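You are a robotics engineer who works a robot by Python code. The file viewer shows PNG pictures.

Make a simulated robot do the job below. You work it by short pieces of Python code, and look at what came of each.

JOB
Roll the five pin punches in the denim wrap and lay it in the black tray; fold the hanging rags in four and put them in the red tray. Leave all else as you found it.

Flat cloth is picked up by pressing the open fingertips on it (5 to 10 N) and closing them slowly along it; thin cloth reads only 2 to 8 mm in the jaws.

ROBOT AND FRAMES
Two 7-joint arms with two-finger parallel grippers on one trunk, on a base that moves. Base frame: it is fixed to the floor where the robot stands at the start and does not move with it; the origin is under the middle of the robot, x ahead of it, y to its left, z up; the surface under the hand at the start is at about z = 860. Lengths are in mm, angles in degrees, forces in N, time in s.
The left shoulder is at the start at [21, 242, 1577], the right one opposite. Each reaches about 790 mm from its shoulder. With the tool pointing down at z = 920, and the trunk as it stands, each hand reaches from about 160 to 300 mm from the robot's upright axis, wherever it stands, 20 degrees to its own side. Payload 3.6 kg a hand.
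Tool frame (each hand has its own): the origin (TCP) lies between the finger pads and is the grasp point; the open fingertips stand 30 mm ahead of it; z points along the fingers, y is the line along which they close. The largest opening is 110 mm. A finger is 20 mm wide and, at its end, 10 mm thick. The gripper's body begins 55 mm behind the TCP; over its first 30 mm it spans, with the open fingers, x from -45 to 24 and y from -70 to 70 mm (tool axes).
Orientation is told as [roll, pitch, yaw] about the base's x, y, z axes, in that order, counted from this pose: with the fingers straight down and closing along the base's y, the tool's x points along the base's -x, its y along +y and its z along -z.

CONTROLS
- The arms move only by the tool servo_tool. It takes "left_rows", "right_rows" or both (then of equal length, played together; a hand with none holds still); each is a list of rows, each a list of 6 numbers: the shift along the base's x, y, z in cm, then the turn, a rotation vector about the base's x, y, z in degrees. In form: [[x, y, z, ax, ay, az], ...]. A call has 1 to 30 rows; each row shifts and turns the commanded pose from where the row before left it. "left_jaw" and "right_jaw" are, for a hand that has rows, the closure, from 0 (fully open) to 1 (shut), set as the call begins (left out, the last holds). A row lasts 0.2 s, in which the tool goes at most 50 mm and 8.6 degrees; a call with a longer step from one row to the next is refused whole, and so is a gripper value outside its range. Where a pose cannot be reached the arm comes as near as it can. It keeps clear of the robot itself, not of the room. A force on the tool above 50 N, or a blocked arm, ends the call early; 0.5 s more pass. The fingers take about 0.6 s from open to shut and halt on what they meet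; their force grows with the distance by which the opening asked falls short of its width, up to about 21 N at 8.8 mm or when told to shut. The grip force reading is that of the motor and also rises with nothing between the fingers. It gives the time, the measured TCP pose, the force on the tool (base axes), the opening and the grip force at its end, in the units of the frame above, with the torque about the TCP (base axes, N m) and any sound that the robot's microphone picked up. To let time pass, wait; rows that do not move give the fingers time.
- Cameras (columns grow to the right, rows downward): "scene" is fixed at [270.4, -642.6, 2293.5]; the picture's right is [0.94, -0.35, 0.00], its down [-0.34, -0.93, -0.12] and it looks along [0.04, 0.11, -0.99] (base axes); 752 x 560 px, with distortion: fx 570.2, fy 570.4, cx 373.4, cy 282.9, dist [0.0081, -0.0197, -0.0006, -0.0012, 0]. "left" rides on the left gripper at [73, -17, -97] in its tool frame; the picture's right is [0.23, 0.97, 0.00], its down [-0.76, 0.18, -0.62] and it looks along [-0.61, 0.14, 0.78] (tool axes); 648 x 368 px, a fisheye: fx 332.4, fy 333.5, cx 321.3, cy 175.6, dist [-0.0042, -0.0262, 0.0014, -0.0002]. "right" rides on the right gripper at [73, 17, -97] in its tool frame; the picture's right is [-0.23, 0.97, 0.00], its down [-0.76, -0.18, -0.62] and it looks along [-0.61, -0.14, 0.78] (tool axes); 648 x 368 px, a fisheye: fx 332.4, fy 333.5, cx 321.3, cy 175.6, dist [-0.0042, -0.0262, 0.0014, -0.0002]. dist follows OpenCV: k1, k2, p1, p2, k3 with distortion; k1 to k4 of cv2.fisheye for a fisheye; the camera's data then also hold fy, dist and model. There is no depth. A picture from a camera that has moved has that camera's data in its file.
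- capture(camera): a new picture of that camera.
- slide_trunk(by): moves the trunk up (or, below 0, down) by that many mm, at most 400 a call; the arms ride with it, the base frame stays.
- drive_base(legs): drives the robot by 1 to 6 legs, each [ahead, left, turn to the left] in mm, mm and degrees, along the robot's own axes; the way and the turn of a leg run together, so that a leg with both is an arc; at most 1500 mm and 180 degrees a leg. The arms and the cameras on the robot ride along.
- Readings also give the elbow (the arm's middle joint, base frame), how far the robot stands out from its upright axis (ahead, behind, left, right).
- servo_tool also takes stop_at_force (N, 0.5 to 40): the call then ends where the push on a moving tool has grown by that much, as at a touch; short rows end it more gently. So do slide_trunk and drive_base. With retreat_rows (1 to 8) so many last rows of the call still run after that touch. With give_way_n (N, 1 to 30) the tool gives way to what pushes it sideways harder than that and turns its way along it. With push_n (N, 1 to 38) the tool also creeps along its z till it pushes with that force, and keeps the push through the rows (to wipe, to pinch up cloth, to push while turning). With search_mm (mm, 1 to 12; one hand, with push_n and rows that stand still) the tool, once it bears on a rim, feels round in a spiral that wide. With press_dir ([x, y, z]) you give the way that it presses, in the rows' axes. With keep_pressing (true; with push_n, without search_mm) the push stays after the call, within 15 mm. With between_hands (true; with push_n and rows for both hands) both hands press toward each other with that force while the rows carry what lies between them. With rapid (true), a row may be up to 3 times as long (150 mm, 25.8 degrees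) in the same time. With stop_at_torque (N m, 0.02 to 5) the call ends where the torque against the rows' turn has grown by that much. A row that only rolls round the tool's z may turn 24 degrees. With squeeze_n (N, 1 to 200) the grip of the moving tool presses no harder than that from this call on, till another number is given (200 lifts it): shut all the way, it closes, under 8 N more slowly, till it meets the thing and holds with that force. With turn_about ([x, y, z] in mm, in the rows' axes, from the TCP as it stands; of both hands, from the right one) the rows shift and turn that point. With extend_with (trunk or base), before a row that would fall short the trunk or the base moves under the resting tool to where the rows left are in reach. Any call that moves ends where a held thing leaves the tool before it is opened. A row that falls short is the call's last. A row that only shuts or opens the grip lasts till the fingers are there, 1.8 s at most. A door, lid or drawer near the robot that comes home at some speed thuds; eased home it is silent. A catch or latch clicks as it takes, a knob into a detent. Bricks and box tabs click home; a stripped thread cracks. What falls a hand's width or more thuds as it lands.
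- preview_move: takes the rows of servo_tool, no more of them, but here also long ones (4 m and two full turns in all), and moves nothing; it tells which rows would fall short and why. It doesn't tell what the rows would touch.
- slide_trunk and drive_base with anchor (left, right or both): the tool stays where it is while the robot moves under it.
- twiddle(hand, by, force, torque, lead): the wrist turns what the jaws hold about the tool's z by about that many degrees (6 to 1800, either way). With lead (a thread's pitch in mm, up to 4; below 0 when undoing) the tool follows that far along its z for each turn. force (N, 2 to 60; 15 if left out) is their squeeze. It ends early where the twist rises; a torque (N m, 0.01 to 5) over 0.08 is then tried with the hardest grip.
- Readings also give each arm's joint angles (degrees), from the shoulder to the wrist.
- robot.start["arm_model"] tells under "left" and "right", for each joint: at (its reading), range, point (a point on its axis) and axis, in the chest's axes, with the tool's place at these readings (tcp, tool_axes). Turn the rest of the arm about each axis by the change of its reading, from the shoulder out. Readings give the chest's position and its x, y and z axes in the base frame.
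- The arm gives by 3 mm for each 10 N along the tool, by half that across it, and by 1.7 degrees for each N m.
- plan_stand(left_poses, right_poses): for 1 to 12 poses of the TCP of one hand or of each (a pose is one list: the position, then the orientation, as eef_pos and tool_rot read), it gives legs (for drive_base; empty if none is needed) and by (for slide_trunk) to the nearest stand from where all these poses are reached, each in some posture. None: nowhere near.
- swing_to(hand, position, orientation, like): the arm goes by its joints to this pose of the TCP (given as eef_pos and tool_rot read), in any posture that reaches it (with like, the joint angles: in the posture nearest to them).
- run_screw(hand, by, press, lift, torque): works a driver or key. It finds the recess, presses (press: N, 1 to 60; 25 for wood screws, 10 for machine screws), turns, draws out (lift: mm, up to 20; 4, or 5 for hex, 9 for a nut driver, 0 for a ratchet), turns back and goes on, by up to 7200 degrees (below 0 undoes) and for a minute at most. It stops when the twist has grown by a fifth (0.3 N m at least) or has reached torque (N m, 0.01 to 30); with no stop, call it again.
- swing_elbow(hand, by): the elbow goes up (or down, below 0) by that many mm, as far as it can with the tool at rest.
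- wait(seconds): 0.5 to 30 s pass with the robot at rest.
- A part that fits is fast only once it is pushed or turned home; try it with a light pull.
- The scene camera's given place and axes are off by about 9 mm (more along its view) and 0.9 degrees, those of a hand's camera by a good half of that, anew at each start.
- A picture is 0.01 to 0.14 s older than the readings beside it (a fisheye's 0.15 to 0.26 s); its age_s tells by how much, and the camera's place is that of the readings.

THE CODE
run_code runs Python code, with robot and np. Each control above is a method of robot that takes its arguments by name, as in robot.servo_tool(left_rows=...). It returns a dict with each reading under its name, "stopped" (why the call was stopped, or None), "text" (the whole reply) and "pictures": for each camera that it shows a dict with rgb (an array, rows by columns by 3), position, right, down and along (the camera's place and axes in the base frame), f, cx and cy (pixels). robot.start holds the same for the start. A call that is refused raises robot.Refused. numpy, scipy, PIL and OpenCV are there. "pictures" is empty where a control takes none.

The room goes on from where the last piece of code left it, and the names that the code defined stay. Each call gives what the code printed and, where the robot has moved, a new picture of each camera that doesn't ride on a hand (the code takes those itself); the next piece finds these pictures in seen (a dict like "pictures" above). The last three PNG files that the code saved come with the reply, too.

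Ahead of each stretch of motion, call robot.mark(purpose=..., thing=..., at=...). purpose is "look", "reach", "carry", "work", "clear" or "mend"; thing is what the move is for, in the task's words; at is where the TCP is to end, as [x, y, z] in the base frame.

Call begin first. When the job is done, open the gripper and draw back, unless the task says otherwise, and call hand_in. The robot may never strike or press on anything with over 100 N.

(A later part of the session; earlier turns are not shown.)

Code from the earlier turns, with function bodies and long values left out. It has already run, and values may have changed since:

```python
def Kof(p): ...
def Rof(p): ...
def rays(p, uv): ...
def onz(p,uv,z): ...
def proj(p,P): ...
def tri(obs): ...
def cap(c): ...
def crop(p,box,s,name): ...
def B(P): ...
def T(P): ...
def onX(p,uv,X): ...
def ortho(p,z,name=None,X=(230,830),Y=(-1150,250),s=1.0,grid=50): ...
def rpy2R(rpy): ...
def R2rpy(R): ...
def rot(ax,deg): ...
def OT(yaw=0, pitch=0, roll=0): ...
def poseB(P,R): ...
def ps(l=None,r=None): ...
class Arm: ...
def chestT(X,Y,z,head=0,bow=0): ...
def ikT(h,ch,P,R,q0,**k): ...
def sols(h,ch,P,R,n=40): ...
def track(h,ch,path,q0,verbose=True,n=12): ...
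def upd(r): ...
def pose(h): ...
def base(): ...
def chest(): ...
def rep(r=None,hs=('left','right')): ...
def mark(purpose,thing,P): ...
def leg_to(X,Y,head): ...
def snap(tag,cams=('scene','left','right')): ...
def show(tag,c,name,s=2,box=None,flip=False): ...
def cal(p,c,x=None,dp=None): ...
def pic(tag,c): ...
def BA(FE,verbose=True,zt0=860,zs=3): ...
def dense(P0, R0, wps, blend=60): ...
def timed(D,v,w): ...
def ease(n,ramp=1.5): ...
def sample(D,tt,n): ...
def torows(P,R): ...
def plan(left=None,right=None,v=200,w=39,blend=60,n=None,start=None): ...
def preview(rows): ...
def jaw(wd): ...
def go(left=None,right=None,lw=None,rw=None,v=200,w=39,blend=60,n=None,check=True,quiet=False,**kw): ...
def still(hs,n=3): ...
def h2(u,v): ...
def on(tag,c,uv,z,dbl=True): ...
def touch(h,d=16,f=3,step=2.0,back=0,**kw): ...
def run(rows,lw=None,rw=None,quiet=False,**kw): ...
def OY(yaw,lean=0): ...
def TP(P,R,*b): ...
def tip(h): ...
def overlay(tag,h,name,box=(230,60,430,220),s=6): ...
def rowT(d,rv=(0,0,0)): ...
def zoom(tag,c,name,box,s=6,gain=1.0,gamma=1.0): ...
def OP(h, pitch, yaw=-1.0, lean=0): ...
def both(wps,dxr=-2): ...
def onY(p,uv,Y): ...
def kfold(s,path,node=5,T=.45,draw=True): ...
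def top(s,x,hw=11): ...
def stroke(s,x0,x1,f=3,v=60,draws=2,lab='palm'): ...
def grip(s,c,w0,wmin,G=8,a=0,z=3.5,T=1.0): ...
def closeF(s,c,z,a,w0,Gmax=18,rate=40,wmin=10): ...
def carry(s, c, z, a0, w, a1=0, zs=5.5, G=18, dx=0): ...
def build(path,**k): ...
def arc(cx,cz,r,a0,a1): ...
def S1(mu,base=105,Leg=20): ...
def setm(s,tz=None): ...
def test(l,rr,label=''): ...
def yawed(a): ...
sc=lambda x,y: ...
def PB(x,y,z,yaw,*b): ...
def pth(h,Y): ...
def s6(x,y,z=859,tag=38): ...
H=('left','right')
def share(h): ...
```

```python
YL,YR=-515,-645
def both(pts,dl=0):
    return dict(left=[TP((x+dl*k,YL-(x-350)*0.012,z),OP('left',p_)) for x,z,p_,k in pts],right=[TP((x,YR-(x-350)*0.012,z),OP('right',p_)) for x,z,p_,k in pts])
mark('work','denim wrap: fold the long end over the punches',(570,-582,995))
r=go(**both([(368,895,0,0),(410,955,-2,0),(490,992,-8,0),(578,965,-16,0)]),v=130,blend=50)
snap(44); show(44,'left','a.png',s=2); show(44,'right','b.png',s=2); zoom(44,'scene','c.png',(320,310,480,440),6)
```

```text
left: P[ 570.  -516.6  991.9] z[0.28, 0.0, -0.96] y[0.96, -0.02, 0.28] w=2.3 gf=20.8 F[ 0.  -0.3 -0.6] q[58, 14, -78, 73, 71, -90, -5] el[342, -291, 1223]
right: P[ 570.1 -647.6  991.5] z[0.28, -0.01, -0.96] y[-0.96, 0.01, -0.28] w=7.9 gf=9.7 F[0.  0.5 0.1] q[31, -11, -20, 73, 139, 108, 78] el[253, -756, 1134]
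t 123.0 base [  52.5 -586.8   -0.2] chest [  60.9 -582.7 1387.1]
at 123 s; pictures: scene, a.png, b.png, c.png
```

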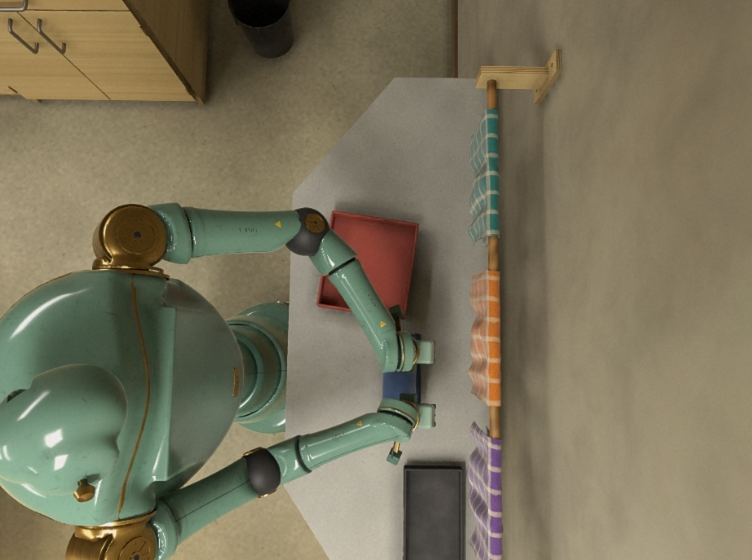

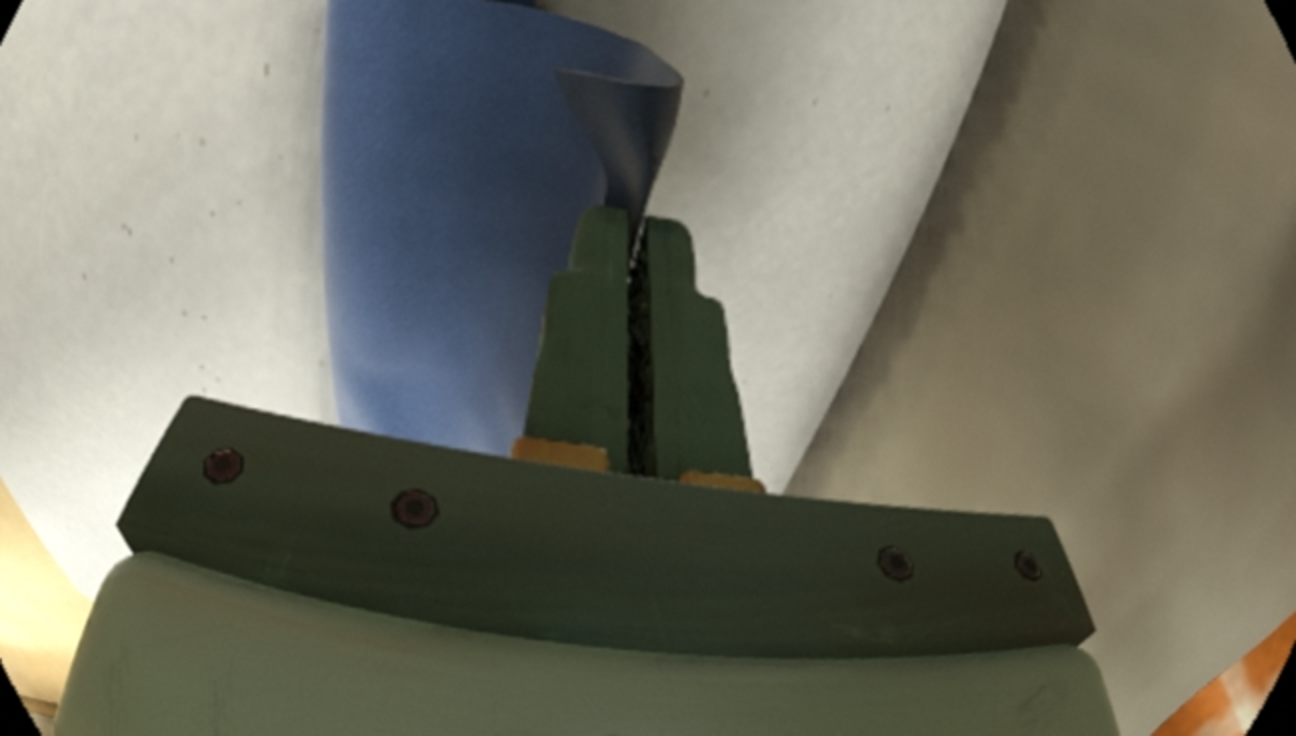

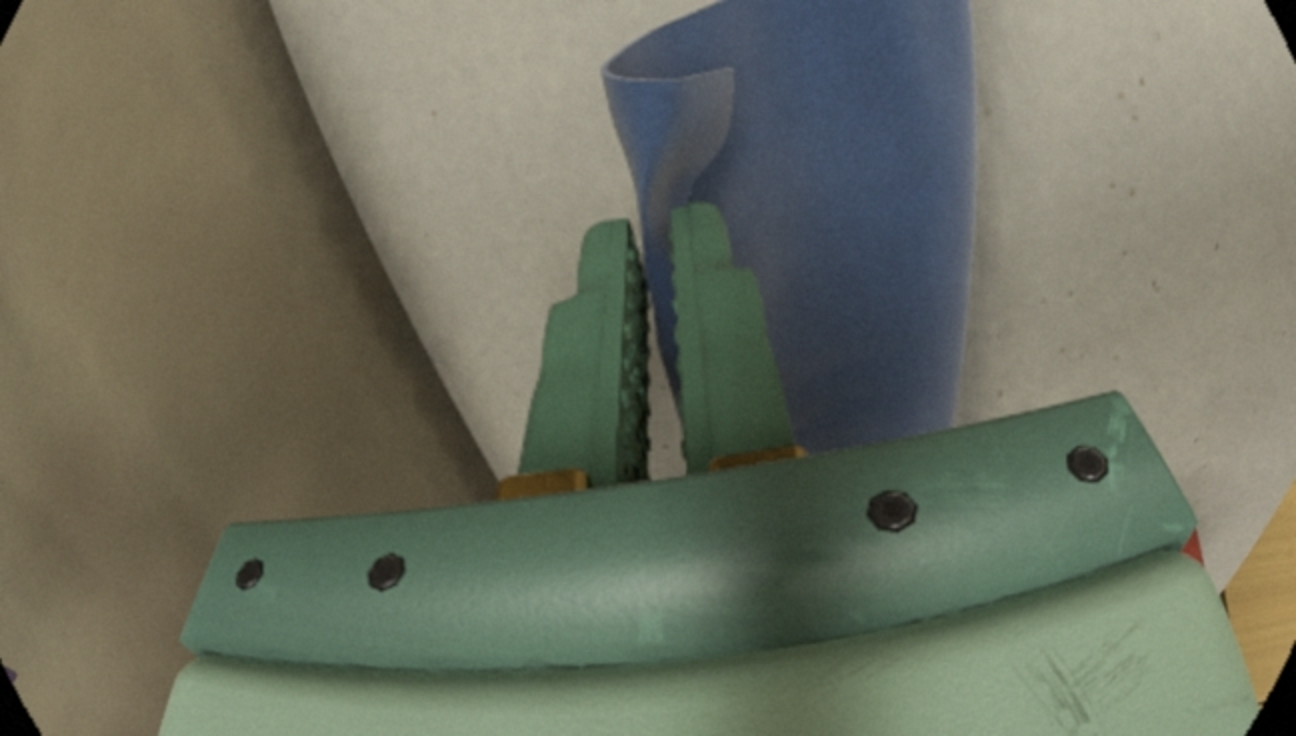

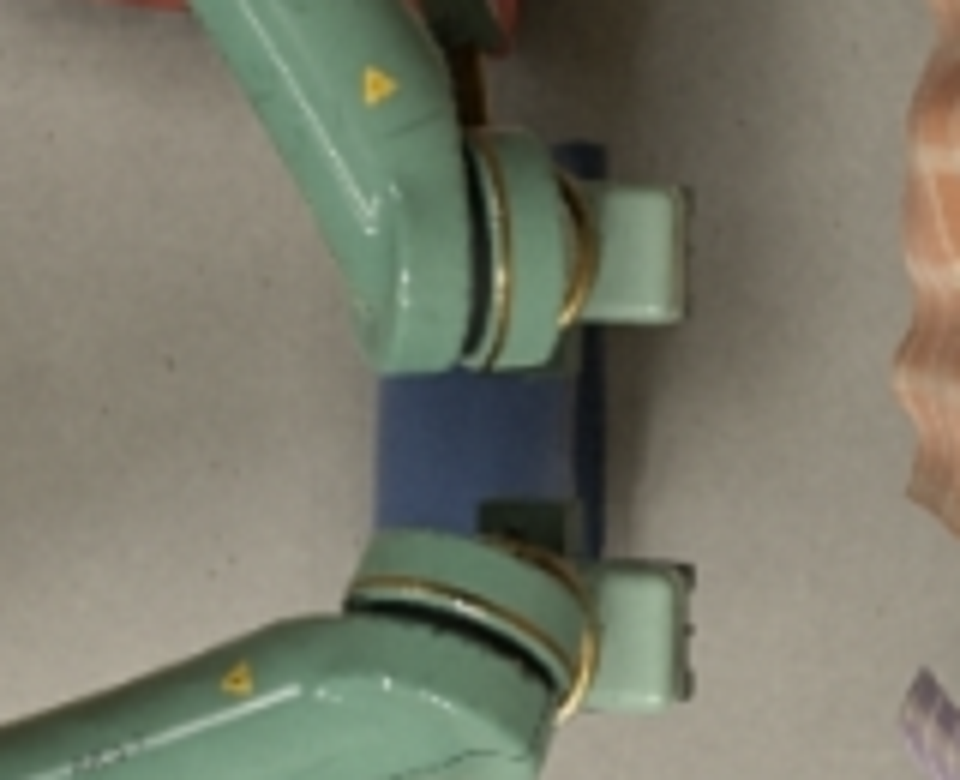

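```python
def s7(x,y,z,tag): return T(onz(pic(tag,'scene'),(320+x/6-0.5,310+y/6-0.5),z)[0])
print(s7(378,400,872,44),s7(375,520,872,44))
print(on(44,'left',[(325,50),(323,200),(333,390)],875))
print(on(44,'right',[(970,50),(973,200),(952,420)],875))
print(tip('left'),tip('right'))
```

```text
[ 494.9 -578.2  872. ] [ 494.2 -626.7  872. ]
[[ 499.5 -502.   875. ]
 [ 498.6 -555.8  875. ]
 [ 495.7 -645.4  875. ]]
[[ 498.9 -666.1  875. ]
 [ 499.4 -613.8  875. ]
 [ 502.4 -509.1  875. ]]
[ 578.3 -516.6  963.1] [ 578.4 -647.9  962.7]
at 123 s; pictures: none, as the robot has not moved
```

```python
mark('work','denim wrap: fold the long end over the punches',(612,-583,902))
r=go(**both([(608,925,-19,0),(622,874,-20,0)]),v=100,blend=40)
snap(45); show(45,'left','a.png',s=2); show(45,'right','b.png',s=2); zoom(45,'scene','c.png',(320,310,480,440),6)
```

```text
left: P[ 611.2 -518.3  902. ] z[0.34, -0.01, -0.94] y[0.94, -0.01, 0.34] w=2.3 gf=20.8 F[-0.2 -0.3 -0.1] q[55, 1, -79, 39, 59, -62, -25] el[332, -364, 1204]
right: P[ 611.8 -648.3  901.2] z[0.34, -0.01, -0.94] y[-0.94, 0.01, -0.34] w=7.6 gf=10.0 F[ 0.1  0.  -0.1] q[39, -16, -9, 39, 146, 70, 92] el[285, -736, 1166]
t 125.0 base [  52.5 -586.8   -0.2] chest [  61.  -582.7 1387.1]
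at 125 s; pictures: scene, a.png, b.png, c.png
```

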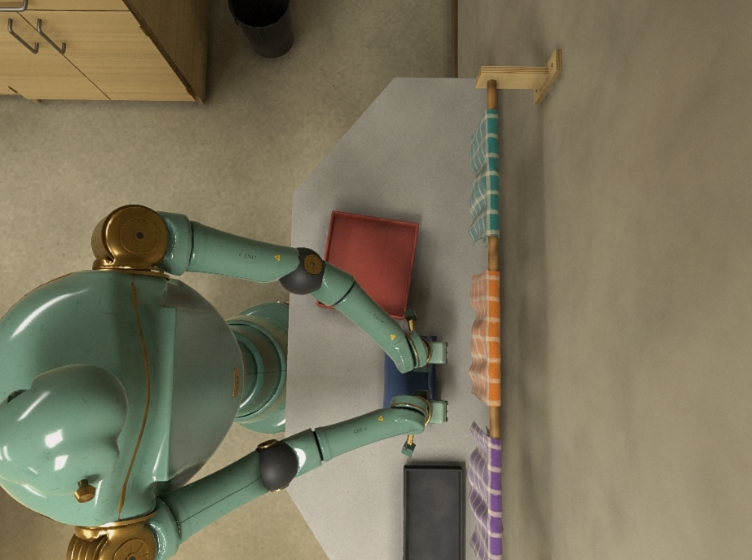

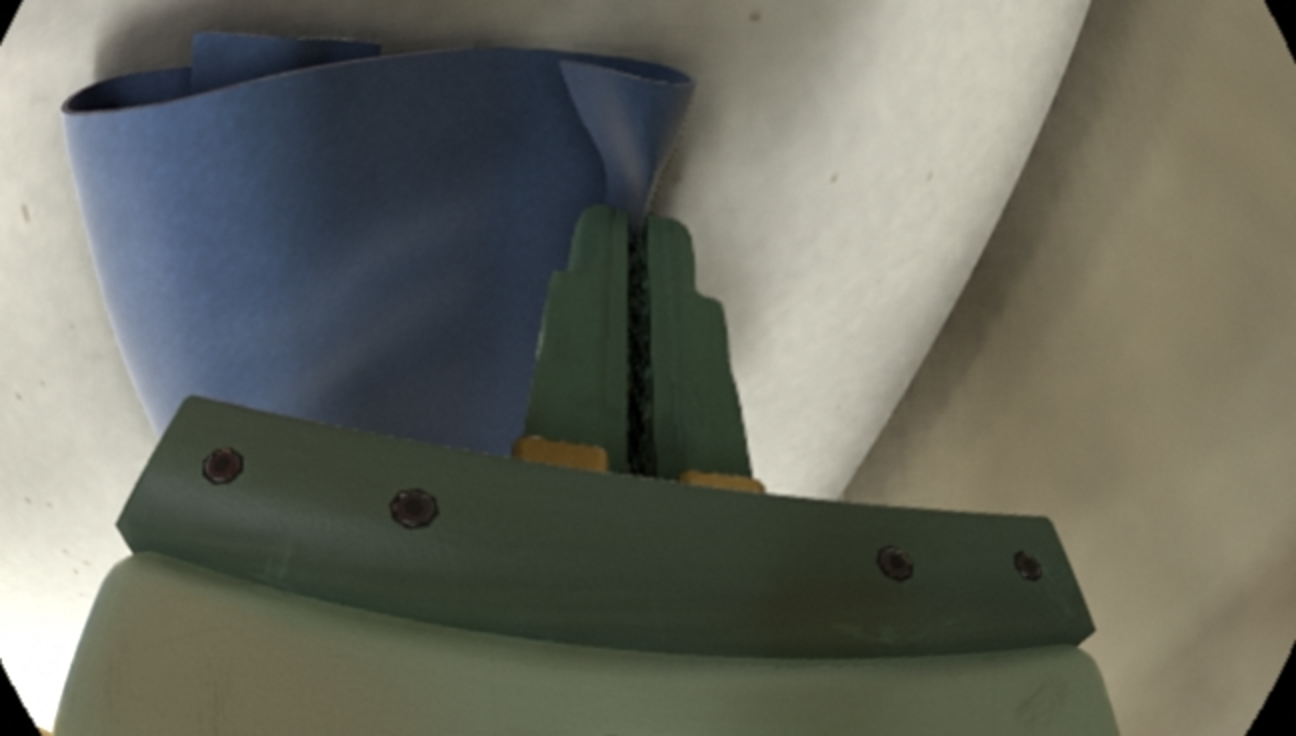

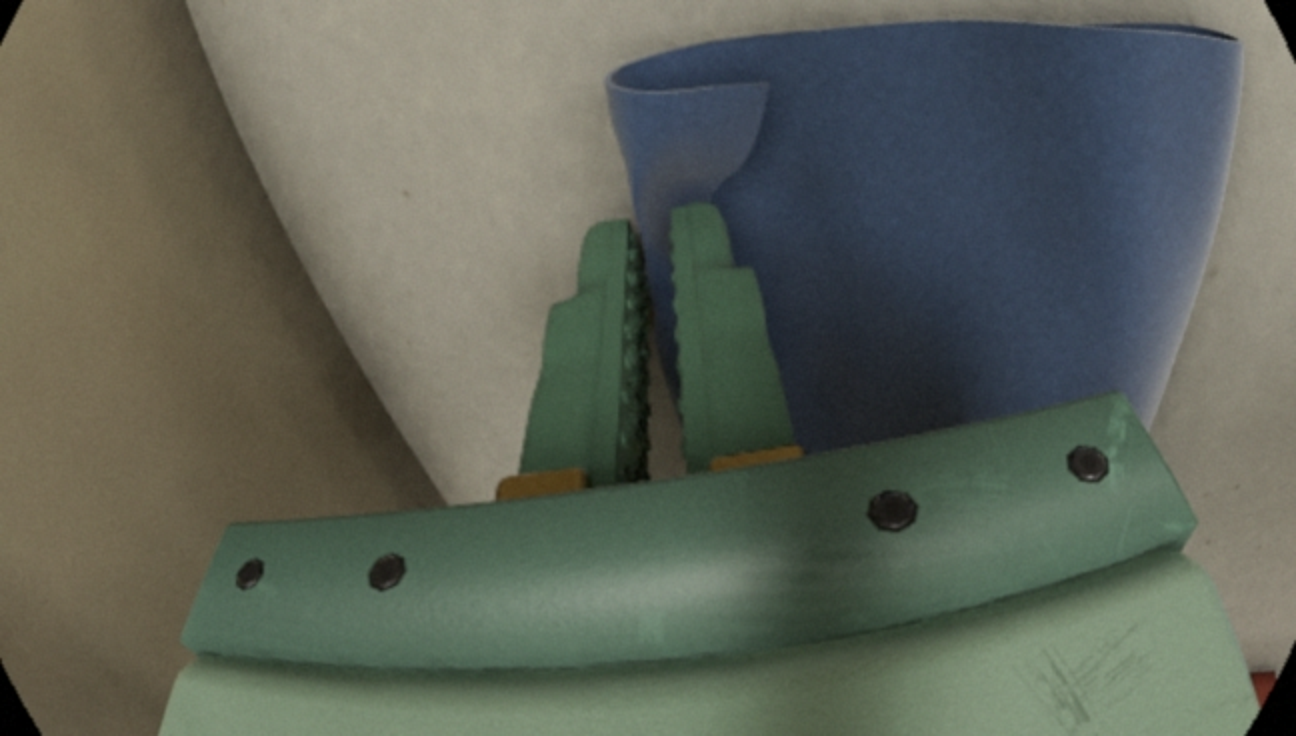

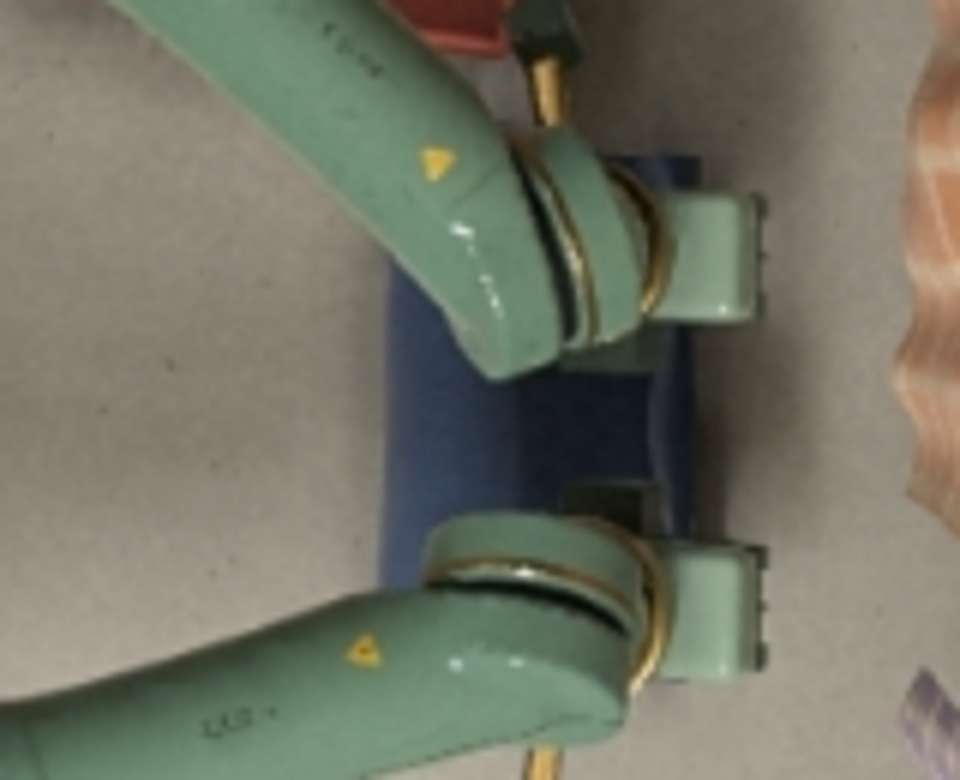

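```python
mark('work','denim wrap: fold the long end over the punches',(620,-583,898))
r=go(left=[TP((631,-518.5,870),OP('left',-20))],right=[TP((628,-648.3,870),OP('right',-20))],v=40,n=3)
mark('clear','denim wrap',(625,-583,935))
r=go(left=[TP((640,-518.5,875),OP('left',-20)),TP((638,-519,905),OP('left',-20))],right=[TP((636,-648.3,875),OP('right',-20)),TP((634,-646,905),OP('right',-20))],v=60,lw=24,rw=26,quiet=True)
RLg=OP('left',0,lean=-14); RRg=OP('right',0,lean=-14)
mark('reach','bundle of punches in the denim wrap',(530,-566,950))
r=go(left=[TP((590,-522,925),OP('left',-12,lean=-7)),TP((532,-530,922),RLg)],right=[TP((590,-625,925),OP('right',-12,lean=-7)),TP((531,-602,922),RRg)],v=140,lw=80,rw=80)
snap(46); show(46,'left','a.png',s=2); show(46,'right','b.png',s=2); zoom(46,'scene','c.png',(320,310,480,440),6)
```

```text
left: P[ 620.2 -518.7  897.6] z[0.34, -0.01, -0.94] y[0.94, -0.01, 0.34] w=2.3 gf=21.4 F[-0.2 -0.2 -0.8] q[55, -3, -79, 30, 60, -59, -31] el[334, -386, 1209]
right: P[ 618.  -648.3  898.8] z[0.34, -0.01, -0.94] y[-0.94, 0.02, -0.34] w=7.9 gf=10.2 F[-0.2  0.  -0.4] q[42, -16, -8, 34, 147, 67, 94] el[295, -735, 1176]
t 125.9 base [  52.5 -586.8   -0.2] chest [  61.1 -582.7 1387.1]
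left: P[ 532.3 -522.1  951.6] z[0.0, -0.24, -0.97] y[1.0, -0.01, 0.01] w=80.2 gf=0.1 F[-0.   0.3  0.2] q[53, 16, -72, 67, 87, -83, -21] el[326, -283, 1201]
right: P[ 530.5 -608.7  951.3] z[0.01, 0.25, -0.97] y[-1.0, 0.02, -0.01] w=80.2 gf=0.1 F[-0.   0.1  0. ] q[31, -13, -13, 64, 153, 110, 74] el[254, -747, 1137]
t 129.0 base [  52.5 -586.8   -0.2] chest [  60.8 -582.2 1386.6]
at 129 s; pictures: scene, a.png, b.png, c.png
```

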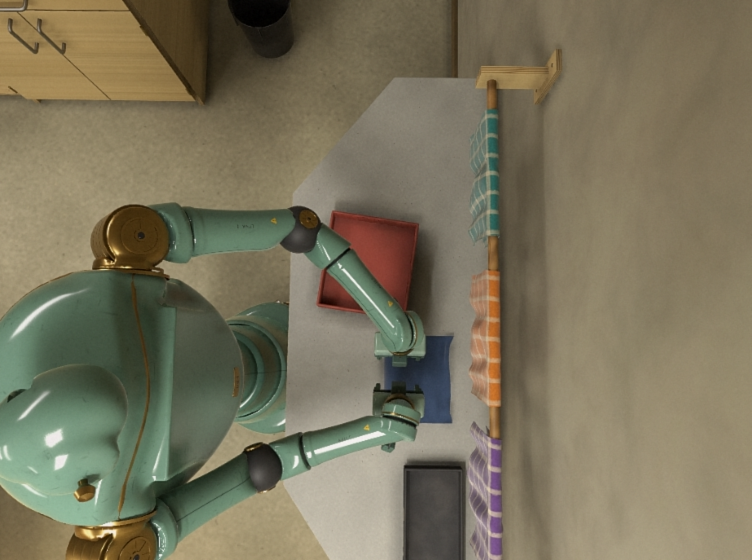

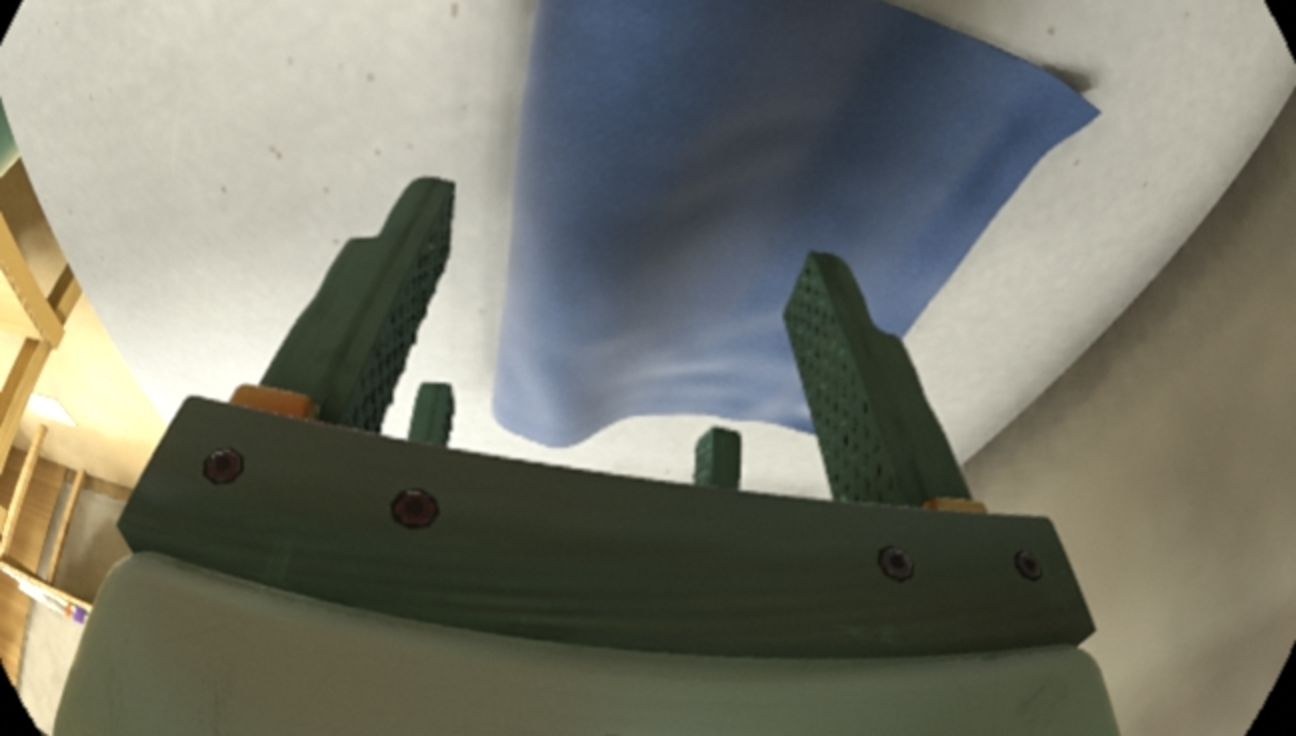

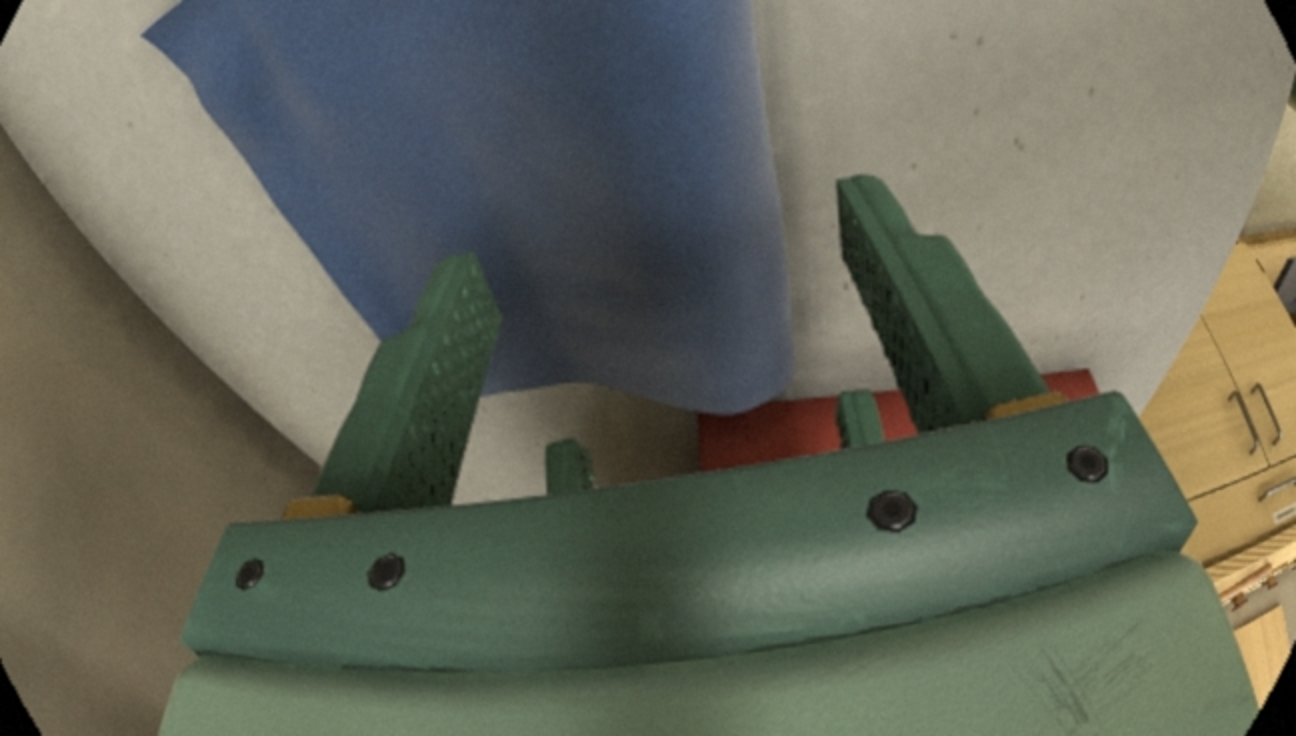

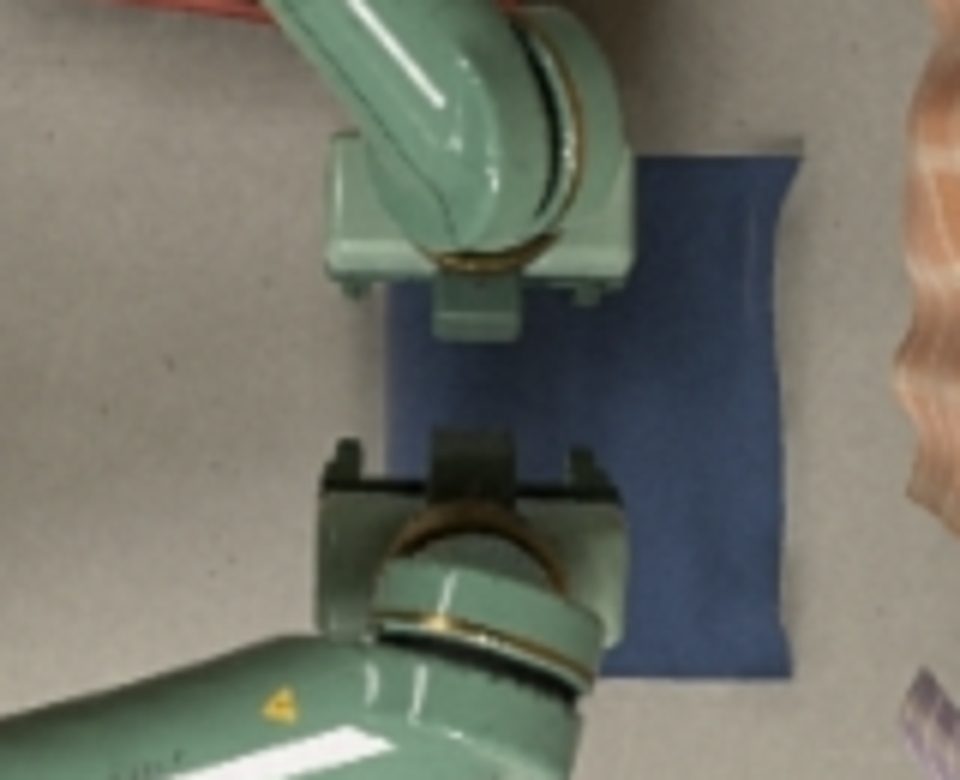

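```python
RLg=OP('left',-1,lean=-9); RRg=OP('right',-1,lean=-9)
mark('reach','bundle of punches in the denim wrap',(529,-566,892))
r=go(left=[TP((531,-529,890),RLg),TP((531,-529,863),RLg)],right=[TP((529.5,-602,890),RRg),TP((529.5,-602,863.5),RRg)],v=70,lw=72,rw=72)
snap(47); show(47,'left','a.png',s=2); show(47,'right','b.png',s=2); print(tip('left'),tip('right'))
```

```text
left: P[ 530.6 -524.3  891.6] z[0.01, -0.16, -0.99] y[1.0, -0.02, 0.01] w=71.9 gf=0.0 F[-0.3  0.2  0.6] q[50, 8, -74, 52, 81, -77, -28] el[320, -324, 1187]
right: P[ 529.3 -606.5  892.8] z[0.02, 0.16, -0.99] y[-1.0, 0.02, -0.02] w=72.3 gf=0.2 F[-0.2 -0.1  0.1] q[33, -14, -16, 48, 157, 94, 83] el[263, -741, 1146]
t 130.6 base [  52.5 -586.8   -0.2] chest [  61.  -582.4 1386.8]
[ 530.8 -529.1  862. ] [ 529.9 -601.8  863.2]
at 131 s; pictures: scene, a.png, b.png
```

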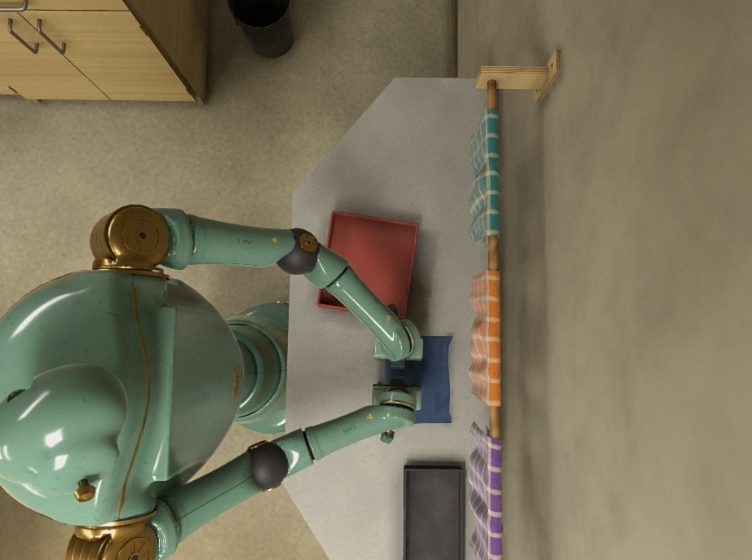

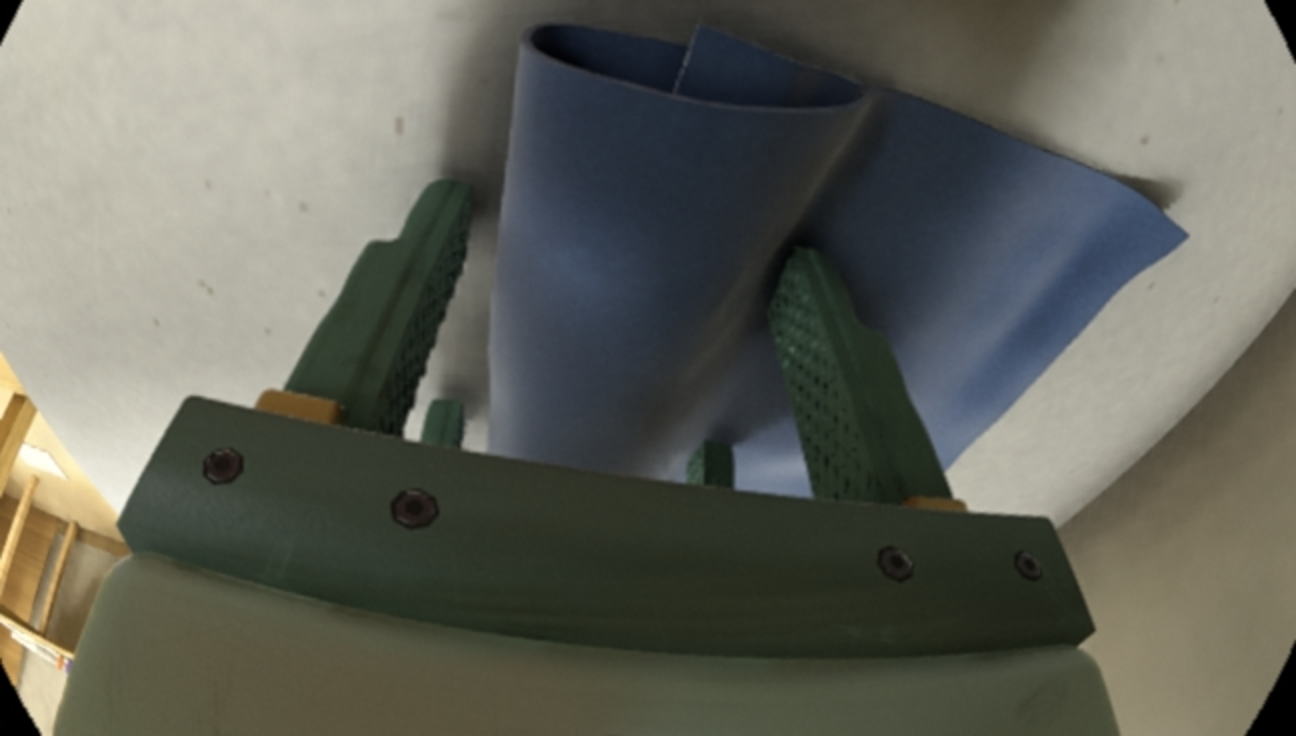

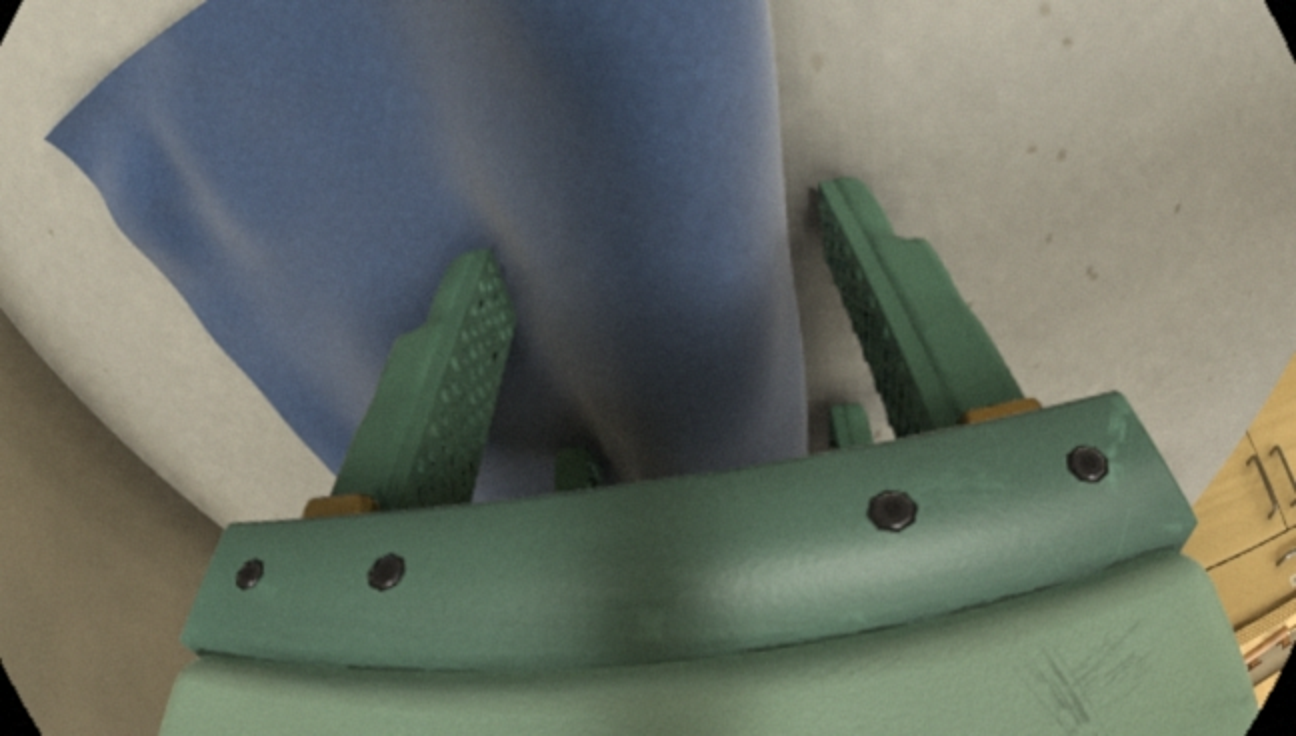

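```python
mark('work','bundle of punches in the denim wrap',(525,-566,892))
for w_,dx in ((60,-1.5),(50,-2.5),(42,-1.0)):
    r=run({h:[rowT((dx/2,0,0))]*2 for h in H},lw=w_,rw=w_)
snap(48); show(48,'left','a.png',s=2); show(48,'right','b.png',s=2); print(tip('left'),tip('right'))
```

```text
left: P[ 528.9 -524.2  892.1] z[0.02, -0.16, -0.99] y[1.0, -0.02, 0.02] w=60.1 gf=0.6 F[0.2 0.1 0.5] q[50, 9, -75, 54, 80, -77, -27] el[320, -320, 1186]
right: P[ 527.7 -606.8  893.3] z[0.02, 0.16, -0.99] y[-1.0, 0.02, -0.02] w=60.4 gf=0.4 F[-0.3  0.1  0. ] q[33, -14, -16, 49, 157, 95, 83] el[261, -742, 1144]
t 132.1 base [  52.5 -586.8   -0.2] chest [  60.9 -582.6 1386.8]
left: P[ 526.6 -524.   892.6] z[0.02, -0.16, -0.99] y[1.0, -0.02, 0.02] w=50.5 gf=0.5 F[0.9 0.  1. ] q[50, 9, -75, 55, 80, -77, -26] el[319, -317, 1185]
right: P[ 525.6 -606.8  892.7] z[0.02, 0.16, -0.99] y[-1.0, 0.02, -0.02] w=50.5 gf=0.4 F[0.7 0.2 0.7] q[32, -14, -17, 50, 157, 95, 83] el[259, -742, 1142]
t 132.9 base [  52.5 -586.8   -0.2] chest [  61.  -582.5 1386.8]
left: P[ 525.5 -524.1  892.3] z[0.01, -0.16, -0.99] y[1.0, -0.02, 0.01] w=41.2 gf=1.3 F[ 0.8 -0.2  1.1] q[50, 9, -75, 54, 80, -77, -26] el[318, -318, 1185]
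right: P[ 523.9 -606.9  893.3] z[0.02, 0.16, -0.99] y[-1.0, 0.02, -0.02] w=43.6 gf=3.2 F[0.3 0.7 1.4] q[32, -14, -17, 51, 157, 95, 83] el[256, -742, 1140]
t 134.1 base [  52.5 -586.8   -0.2] chest [  60.9 -582.5 1386.8]
[ 525.8 -528.9  862.7] [ 524.5 -602.1  863.7]
at 134 s; pictures: scene, a.png, b.png
```

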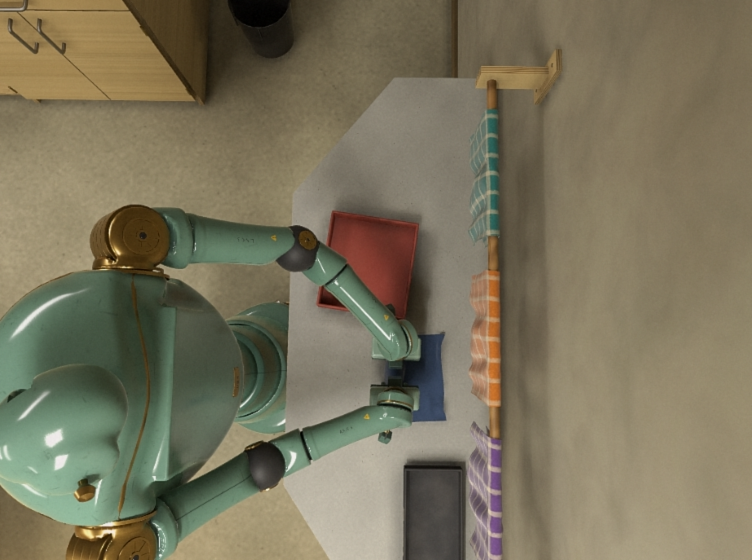

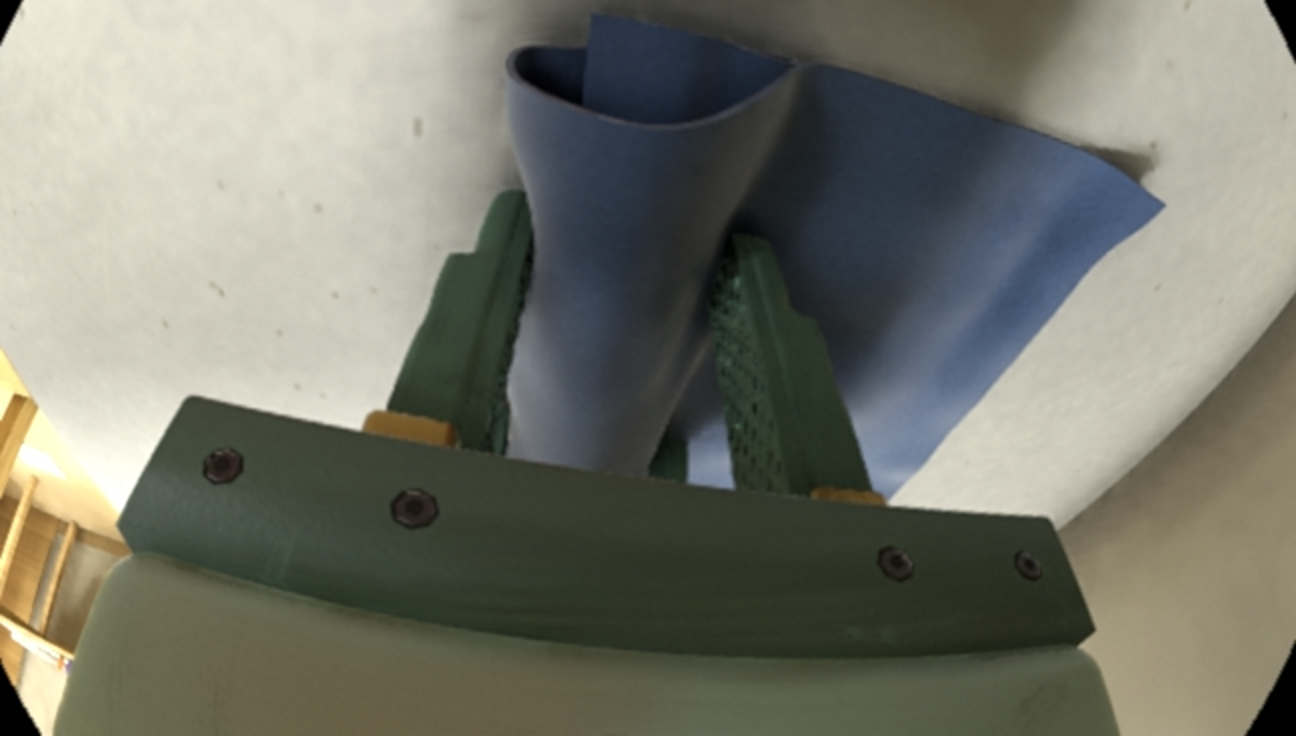

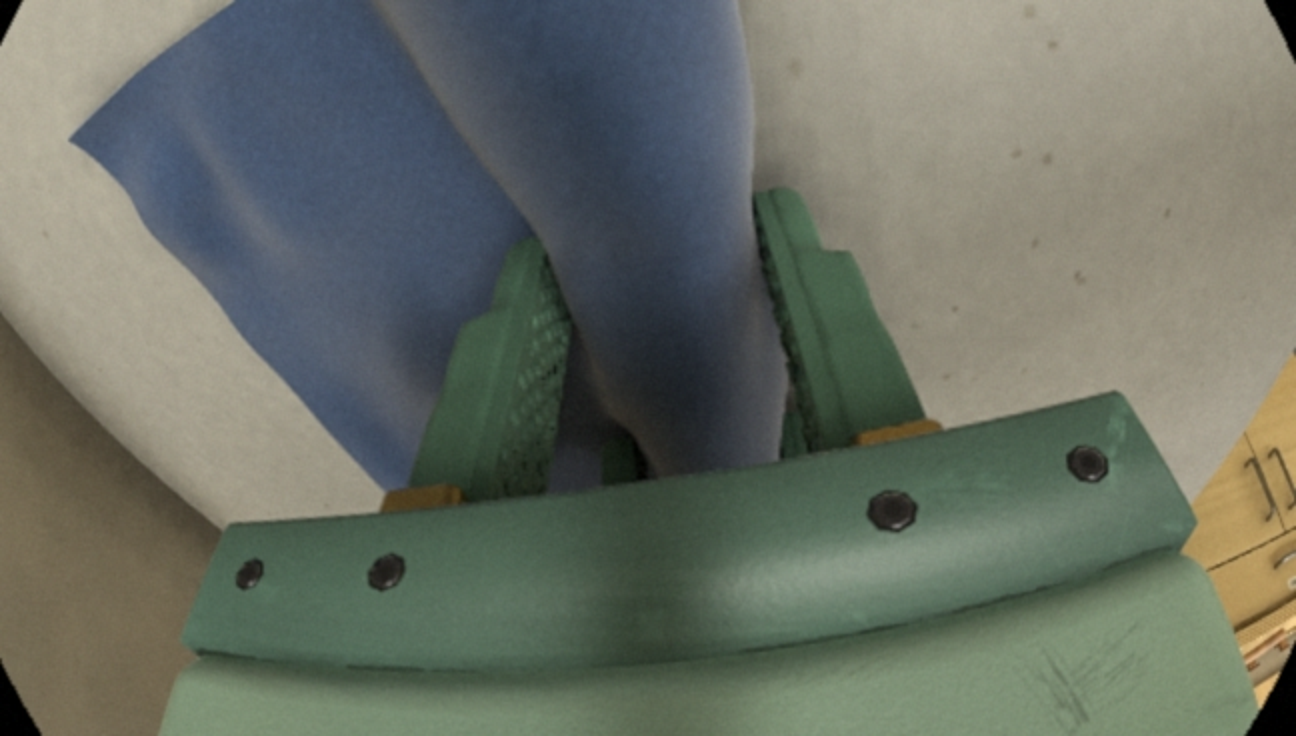

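```python
r=run({'left':[rowT((0,0,-0.5)),rowT((0,0,-0.3)),[0]*6],'right':[rowT((0,0,-0.5)),rowT((0,0,-0.3)),[0]*6]},lw=33,rw=36)
snap(49); show(49,'left','a.png',s=2); show(49,'right','b.png',s=2); print(tip('left'),tip('right'))
```

```text
left: P[ 525.4 -524.3  891.8] z[0.01, -0.16, -0.99] y[1.0, -0.02, 0.02] w=36.3 gf=8.3 F[ 2.  -0.5  0.7] q[50, 9, -75, 54, 80, -77, -26] el[318, -318, 1185]
right: P[ 523.4 -606.8  893. ] z[0.02, 0.16, -0.99] y[-1.0, 0.02, -0.02] w=40.3 gf=10.5 F[-1.6  0.6  1.9] q[32, -14, -17, 51, 157, 95, 82] el[256, -742, 1140]
t 135.3 base [  52.5 -586.8   -0.2] chest [  60.7 -582.3 1386.8]
[ 525.8 -529.2  862.2] [ 524.1 -602.1  863.4]
at 135 s; pictures: scene, a.png, b.png
```

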